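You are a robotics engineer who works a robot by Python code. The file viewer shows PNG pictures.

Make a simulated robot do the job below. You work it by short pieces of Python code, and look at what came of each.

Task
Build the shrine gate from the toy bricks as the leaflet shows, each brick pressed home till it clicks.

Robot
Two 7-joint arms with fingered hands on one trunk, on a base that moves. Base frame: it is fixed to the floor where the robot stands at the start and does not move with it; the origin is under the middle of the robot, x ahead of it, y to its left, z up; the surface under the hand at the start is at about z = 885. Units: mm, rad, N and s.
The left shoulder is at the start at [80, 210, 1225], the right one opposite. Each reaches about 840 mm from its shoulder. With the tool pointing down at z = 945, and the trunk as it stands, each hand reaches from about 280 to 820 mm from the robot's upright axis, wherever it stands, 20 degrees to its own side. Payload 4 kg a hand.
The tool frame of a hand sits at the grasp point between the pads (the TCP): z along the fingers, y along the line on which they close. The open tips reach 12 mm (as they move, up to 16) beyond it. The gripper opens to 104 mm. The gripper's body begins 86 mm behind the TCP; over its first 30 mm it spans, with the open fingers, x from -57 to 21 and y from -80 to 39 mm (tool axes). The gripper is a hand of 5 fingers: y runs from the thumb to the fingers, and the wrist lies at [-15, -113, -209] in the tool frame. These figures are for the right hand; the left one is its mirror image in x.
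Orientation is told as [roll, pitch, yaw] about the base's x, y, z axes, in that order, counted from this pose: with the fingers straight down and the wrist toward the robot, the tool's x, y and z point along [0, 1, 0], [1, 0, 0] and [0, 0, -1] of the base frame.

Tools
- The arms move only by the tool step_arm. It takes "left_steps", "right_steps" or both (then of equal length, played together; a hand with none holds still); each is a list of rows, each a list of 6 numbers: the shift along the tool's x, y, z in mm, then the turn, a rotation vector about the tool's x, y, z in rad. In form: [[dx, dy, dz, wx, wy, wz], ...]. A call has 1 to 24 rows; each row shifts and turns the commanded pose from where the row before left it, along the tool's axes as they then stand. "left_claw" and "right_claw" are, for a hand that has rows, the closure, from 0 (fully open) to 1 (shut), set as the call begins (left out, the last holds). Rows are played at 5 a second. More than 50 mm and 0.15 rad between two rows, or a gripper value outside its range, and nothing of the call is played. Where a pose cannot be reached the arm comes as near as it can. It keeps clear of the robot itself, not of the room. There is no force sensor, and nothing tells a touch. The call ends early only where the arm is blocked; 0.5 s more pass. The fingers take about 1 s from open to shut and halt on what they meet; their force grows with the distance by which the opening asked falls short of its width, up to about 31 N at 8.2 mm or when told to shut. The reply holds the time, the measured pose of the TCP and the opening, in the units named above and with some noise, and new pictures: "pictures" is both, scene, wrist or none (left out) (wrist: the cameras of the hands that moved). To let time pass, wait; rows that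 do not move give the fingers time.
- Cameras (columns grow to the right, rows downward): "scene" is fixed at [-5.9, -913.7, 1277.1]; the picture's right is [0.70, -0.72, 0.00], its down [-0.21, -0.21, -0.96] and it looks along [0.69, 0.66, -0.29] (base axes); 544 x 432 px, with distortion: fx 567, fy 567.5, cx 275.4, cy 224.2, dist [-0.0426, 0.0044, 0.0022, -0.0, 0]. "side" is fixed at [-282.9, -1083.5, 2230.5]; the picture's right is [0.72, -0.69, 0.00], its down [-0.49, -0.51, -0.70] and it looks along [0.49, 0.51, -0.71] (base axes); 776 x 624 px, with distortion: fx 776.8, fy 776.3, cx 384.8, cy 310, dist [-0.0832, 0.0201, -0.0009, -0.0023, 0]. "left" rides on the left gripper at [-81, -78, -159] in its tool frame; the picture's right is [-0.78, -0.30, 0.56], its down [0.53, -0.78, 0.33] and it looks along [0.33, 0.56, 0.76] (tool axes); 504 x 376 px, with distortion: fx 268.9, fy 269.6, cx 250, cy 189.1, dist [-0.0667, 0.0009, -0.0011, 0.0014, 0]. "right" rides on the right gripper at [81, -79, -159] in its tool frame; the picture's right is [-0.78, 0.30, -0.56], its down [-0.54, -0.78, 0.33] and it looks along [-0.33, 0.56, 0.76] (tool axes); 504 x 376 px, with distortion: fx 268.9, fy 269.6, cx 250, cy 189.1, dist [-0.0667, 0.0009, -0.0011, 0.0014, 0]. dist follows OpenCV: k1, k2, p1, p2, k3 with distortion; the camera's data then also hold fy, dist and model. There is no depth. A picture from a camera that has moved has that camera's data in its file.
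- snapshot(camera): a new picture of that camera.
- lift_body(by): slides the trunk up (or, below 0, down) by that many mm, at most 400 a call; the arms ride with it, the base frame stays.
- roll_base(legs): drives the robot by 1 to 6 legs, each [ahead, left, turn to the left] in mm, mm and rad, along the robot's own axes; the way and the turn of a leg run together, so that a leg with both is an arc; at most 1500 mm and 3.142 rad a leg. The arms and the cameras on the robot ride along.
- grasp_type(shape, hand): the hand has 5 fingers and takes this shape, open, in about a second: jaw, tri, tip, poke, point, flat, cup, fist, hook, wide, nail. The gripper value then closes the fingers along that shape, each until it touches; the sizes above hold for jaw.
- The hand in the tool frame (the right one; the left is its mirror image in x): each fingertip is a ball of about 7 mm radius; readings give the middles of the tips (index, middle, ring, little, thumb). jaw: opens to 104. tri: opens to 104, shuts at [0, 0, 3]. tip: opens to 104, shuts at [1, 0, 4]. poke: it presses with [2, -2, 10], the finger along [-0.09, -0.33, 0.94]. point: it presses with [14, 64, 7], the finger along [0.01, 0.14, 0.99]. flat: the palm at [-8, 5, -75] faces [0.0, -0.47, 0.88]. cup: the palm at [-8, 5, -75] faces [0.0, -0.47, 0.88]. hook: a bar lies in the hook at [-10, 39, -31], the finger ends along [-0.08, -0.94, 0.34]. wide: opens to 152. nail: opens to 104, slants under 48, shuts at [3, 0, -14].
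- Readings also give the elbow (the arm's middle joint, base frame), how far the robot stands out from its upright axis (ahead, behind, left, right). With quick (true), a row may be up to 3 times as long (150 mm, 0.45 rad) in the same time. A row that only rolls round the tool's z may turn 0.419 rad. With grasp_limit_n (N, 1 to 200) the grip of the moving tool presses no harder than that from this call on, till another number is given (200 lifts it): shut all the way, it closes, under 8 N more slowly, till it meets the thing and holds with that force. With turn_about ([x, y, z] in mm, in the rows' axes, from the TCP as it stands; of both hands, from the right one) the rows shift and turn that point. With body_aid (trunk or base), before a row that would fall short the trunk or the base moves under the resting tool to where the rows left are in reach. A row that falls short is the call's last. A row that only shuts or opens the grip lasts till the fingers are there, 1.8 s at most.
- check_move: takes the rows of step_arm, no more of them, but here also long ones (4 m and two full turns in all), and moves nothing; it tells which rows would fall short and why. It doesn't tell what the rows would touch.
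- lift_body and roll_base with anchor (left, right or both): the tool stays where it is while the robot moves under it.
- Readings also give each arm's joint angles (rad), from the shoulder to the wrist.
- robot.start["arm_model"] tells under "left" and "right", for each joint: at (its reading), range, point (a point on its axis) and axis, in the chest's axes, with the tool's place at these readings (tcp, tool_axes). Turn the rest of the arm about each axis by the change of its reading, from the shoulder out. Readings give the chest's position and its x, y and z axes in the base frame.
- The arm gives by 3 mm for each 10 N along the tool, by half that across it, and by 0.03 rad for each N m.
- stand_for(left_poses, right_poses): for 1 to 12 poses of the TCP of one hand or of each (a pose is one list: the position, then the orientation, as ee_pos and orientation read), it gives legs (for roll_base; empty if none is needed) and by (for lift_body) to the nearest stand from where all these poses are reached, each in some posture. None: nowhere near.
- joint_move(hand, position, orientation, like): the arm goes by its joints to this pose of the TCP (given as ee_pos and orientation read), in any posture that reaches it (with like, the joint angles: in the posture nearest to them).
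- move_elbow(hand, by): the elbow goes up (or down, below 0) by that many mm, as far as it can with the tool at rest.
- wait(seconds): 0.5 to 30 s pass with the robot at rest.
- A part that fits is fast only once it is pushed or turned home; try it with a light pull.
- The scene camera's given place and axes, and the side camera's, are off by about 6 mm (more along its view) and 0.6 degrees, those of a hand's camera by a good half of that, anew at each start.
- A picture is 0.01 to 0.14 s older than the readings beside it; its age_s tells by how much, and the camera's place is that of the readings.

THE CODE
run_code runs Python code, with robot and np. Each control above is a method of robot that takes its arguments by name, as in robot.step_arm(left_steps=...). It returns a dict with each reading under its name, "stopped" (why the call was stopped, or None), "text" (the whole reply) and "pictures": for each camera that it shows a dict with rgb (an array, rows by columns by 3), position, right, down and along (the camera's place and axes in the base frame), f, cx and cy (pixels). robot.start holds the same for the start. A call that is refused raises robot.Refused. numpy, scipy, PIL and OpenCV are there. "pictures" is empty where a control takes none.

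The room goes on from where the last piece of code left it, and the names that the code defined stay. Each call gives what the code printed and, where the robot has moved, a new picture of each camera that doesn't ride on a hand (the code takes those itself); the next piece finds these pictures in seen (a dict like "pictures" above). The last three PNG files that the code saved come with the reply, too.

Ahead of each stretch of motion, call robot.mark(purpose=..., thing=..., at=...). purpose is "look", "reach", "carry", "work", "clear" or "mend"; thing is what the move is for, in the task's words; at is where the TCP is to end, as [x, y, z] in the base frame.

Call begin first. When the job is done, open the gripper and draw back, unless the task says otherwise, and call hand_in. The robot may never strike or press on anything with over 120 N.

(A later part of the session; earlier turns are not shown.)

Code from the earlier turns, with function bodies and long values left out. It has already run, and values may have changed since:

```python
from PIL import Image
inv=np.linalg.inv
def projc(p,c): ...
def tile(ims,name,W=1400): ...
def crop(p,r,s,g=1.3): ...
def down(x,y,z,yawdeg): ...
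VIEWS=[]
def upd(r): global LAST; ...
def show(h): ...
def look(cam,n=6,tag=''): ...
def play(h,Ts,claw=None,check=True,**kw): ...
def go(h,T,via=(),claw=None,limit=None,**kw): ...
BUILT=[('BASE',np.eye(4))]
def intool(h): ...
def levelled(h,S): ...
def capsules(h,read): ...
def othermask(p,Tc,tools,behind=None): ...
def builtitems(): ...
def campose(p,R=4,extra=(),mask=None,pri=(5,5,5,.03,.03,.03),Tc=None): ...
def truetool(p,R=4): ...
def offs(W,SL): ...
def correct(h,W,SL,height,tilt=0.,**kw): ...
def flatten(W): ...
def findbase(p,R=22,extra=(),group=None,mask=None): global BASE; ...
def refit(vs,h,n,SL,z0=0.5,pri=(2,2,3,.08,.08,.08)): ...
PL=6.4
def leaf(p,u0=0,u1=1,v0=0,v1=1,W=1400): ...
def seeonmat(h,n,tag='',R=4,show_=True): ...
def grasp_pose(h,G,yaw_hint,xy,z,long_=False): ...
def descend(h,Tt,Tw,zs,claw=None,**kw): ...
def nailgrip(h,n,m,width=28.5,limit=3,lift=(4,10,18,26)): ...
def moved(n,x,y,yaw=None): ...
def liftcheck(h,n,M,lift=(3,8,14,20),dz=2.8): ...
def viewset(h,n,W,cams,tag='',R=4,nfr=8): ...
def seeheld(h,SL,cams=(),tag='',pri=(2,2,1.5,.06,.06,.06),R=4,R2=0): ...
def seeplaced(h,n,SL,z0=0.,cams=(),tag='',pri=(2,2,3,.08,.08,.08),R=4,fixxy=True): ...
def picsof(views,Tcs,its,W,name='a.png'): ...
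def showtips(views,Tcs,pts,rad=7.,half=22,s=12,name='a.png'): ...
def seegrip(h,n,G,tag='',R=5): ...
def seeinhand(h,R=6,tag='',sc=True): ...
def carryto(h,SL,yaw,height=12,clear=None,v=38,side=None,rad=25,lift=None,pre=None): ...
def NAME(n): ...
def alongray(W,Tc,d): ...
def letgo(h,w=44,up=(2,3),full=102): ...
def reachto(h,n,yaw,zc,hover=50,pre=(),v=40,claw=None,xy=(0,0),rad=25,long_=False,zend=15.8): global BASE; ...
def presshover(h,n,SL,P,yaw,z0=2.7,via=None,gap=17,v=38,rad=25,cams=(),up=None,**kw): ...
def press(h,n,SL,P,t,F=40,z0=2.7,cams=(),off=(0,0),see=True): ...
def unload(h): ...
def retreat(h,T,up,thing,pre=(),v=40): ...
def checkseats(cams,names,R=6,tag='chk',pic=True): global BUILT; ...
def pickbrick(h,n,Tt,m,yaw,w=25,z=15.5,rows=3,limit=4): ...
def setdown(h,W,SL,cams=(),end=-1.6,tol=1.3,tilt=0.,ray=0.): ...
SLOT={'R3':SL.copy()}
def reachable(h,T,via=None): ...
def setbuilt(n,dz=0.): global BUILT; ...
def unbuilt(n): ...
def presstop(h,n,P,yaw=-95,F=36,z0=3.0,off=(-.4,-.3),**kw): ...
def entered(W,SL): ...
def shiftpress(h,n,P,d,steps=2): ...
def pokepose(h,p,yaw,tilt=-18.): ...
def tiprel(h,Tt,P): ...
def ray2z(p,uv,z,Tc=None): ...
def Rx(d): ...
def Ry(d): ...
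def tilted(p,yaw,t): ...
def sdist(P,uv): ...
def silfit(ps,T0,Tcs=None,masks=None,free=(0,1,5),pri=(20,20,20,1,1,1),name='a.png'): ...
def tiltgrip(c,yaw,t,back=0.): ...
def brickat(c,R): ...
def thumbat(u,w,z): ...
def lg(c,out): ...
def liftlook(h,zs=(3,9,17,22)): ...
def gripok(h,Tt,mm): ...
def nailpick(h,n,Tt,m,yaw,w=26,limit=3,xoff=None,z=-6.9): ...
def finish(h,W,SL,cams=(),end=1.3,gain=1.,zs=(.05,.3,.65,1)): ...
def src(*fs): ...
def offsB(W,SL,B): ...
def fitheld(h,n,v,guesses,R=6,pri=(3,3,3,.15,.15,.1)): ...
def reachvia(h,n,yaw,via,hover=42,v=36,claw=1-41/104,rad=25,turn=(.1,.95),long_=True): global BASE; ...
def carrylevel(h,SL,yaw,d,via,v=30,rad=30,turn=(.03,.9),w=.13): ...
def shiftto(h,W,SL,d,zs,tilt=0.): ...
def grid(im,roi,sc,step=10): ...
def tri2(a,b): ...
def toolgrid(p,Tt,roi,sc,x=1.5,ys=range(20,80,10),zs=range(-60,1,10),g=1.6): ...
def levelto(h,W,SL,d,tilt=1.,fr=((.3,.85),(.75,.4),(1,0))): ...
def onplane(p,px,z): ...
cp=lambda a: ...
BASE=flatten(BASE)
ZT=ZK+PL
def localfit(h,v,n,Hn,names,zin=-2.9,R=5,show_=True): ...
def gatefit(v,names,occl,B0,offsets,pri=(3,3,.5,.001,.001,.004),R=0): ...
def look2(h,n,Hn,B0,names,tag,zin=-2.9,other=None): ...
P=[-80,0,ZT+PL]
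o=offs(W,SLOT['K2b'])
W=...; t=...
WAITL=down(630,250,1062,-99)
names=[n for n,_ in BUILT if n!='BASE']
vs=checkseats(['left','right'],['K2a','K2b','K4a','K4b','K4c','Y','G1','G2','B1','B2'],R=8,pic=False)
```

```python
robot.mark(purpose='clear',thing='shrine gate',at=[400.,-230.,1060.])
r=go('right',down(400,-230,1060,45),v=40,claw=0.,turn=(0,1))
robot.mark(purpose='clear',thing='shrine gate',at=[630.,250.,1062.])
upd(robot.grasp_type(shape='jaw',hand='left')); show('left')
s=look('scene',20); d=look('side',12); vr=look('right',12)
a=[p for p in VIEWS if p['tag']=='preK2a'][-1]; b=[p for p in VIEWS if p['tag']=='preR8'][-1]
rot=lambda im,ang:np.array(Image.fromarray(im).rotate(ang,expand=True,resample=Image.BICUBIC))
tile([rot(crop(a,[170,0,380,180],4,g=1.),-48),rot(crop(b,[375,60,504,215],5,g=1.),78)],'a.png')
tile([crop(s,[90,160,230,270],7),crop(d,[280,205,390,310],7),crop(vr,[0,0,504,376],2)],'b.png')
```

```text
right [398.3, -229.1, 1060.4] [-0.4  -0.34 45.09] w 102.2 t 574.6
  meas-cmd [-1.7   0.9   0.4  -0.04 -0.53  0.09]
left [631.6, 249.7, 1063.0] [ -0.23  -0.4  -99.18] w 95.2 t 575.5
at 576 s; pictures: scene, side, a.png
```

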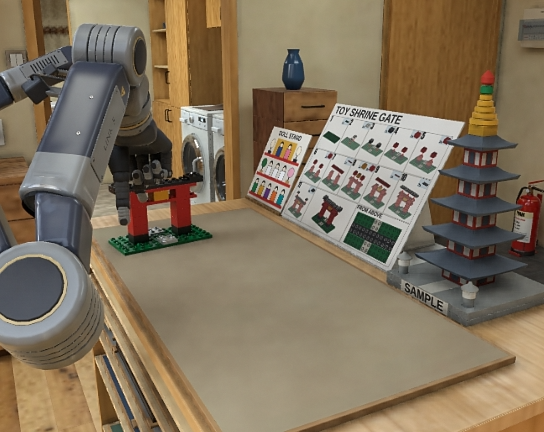

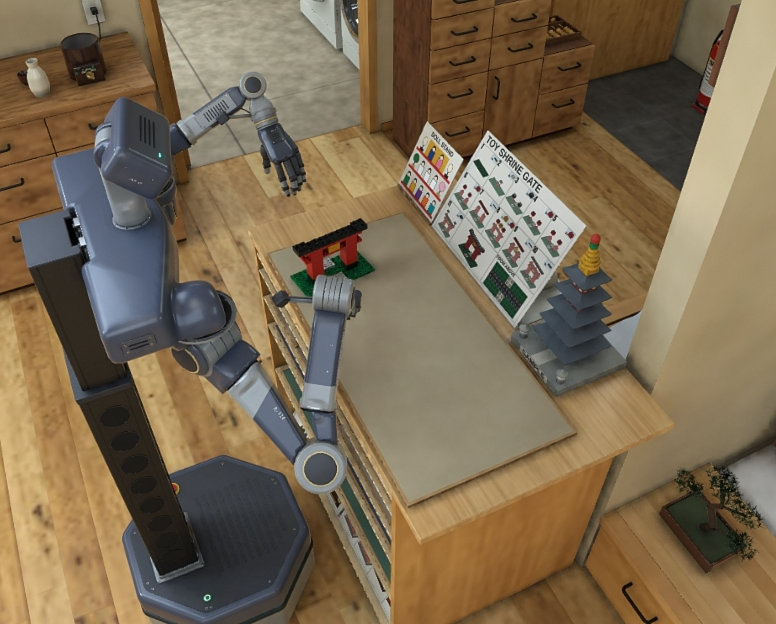

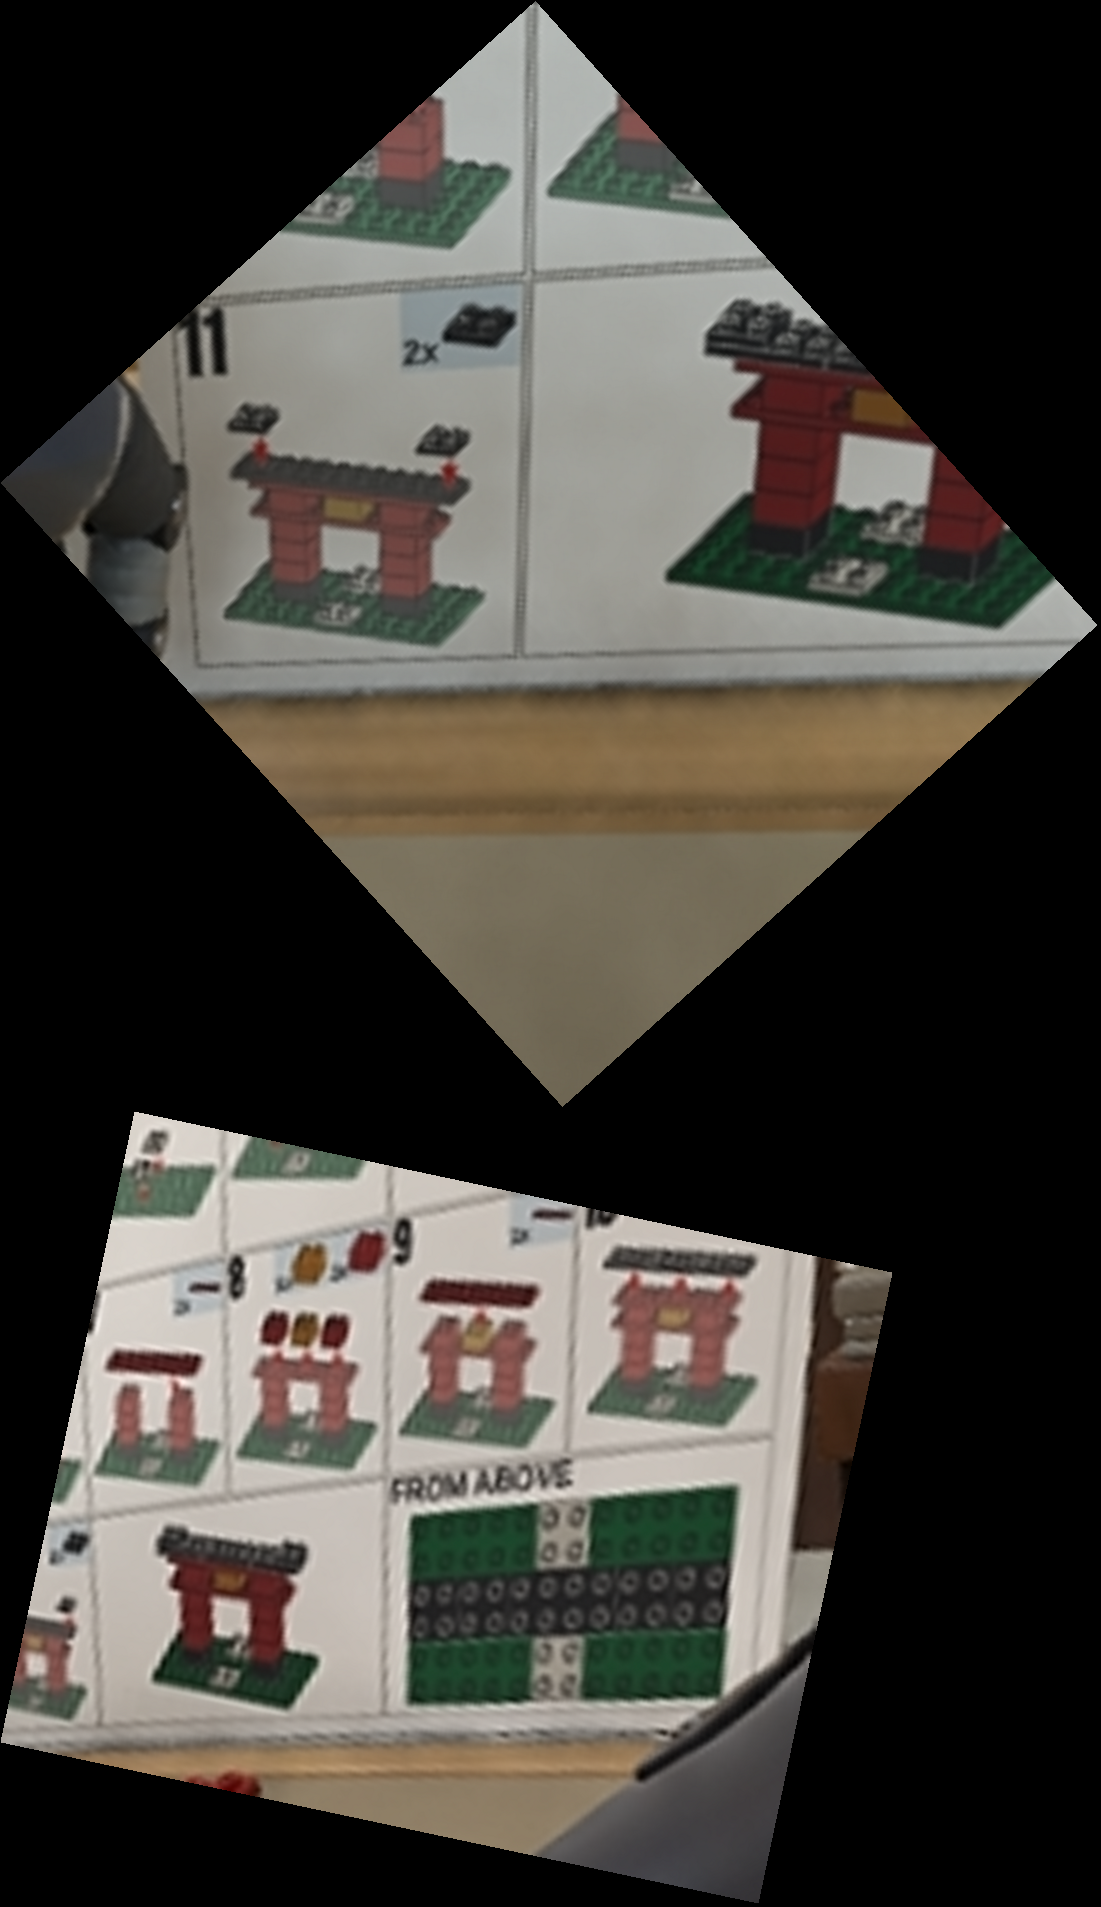

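```python
vs=checkseats(['left','right'],['K2a','K2b','K4a','K4b','K4c','Y','G1','G2'],R=8,pic=False)
s=look('scene',20); vr=look('right',16)
tile([crop(s,[95,160,225,265],7),crop(vr,[130,0,400,220],4)],'final.png')
```

```text
BASE [613.25  38.02 895.65  -0.     0.01 -10.75] 0.3
   left K2a [-0.35 -0.33  0.22] 0.32 [0.2]
   left K2b [-0.    0.47 -0.12] 0.05 [0.17]
   left K4a [-0.17  1.17  0.34] 0.08 [0.2]
   left K4b [-0.03  0.87 -0.08] 0.03 [0.2]
   left K4c [0.16 1.45 0.49] 0.05 [0.18]
   left Y [ 0.11 -0.66  0.04] 0.28 [0.26]
   left G1 [-0.32 -0.5   0.12] 0.18 [0.31]
   left G2 [-0.21  0.61 -0.1 ] 0.23 [0.4]
   right K2a [ 0.31  0.32 -0.21] 0.19 [0.46]
   right K2b [-0.3   0.69 -0.31] 0.09 [0.25]
   right K4a [ 0.09 -0.34 -0.13] 0.15 [0.38]
   right K4b [ 0.06  0.05 -0.14] 0.07 [0.28]
   right K4c [0.01 0.19 0.42] 0.07 [0.26]
   right Y [0.05 0.53 0.07] 0.09 [0.32]
   right G1 [ 0.16 -0.15 -0.03] 0.44 [0.38]
   right G2 [-0.08 -0.11  0.11] 0.25 [0.42]
at 576 s; pictures: final.png
```

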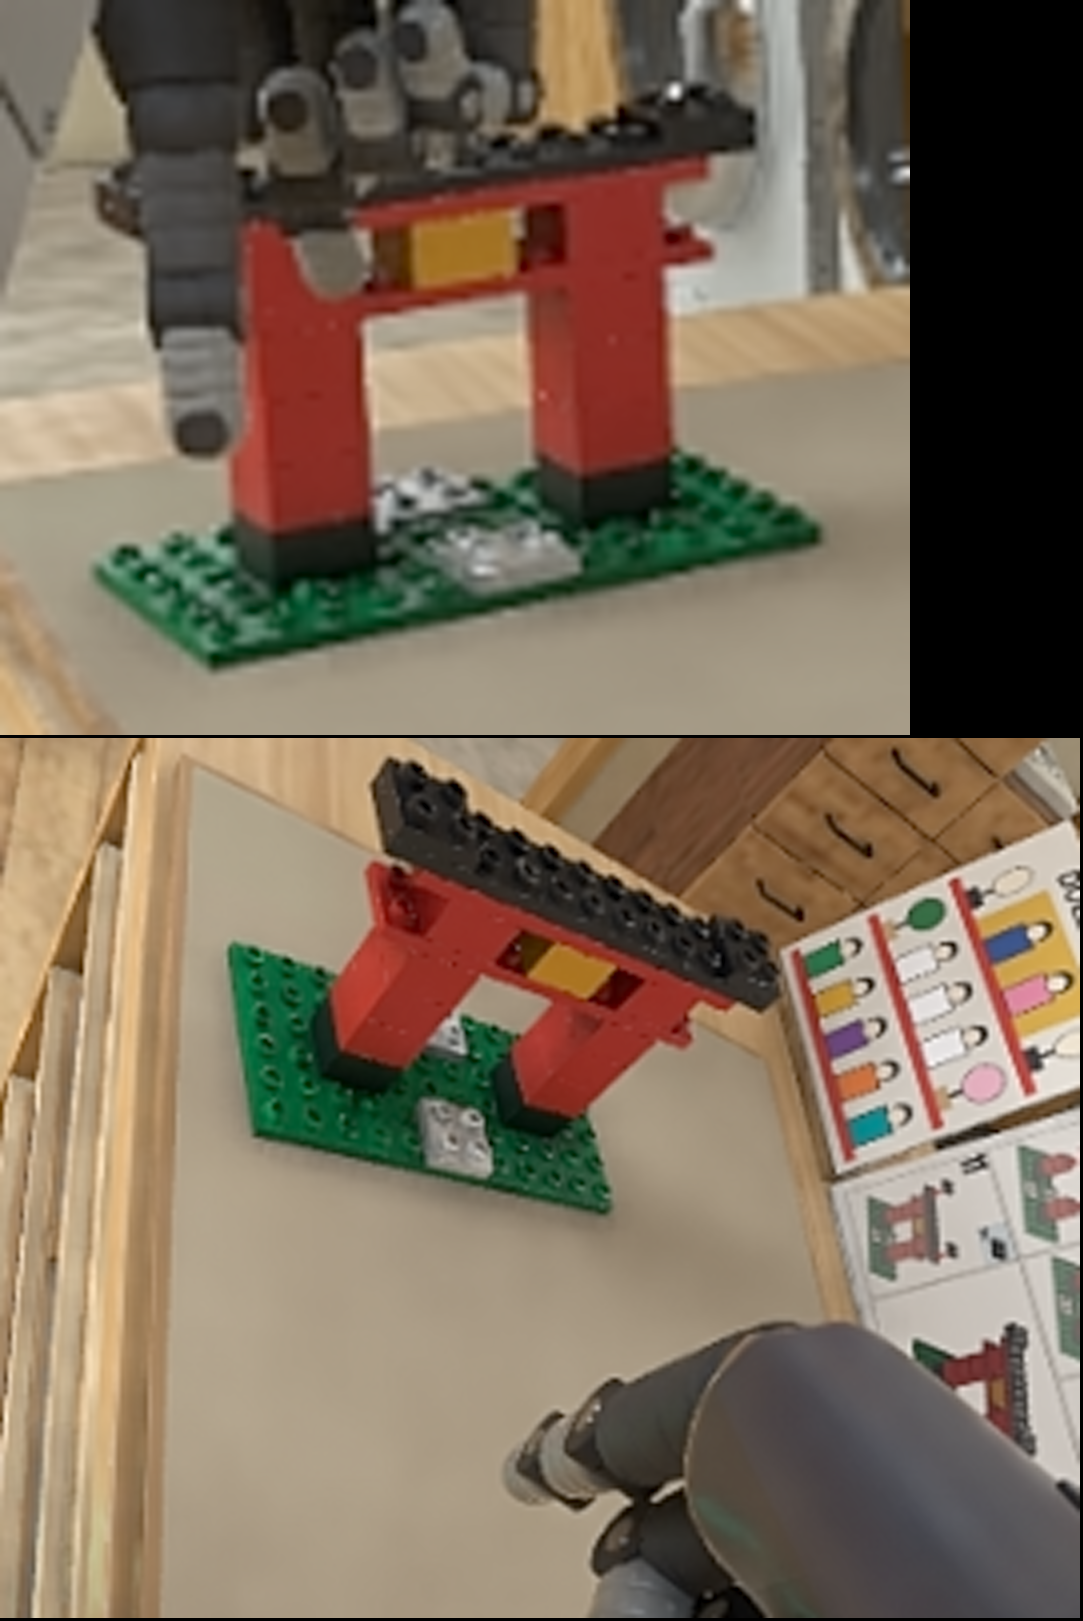

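Request:
hand_in()

```text
Handed in.
```

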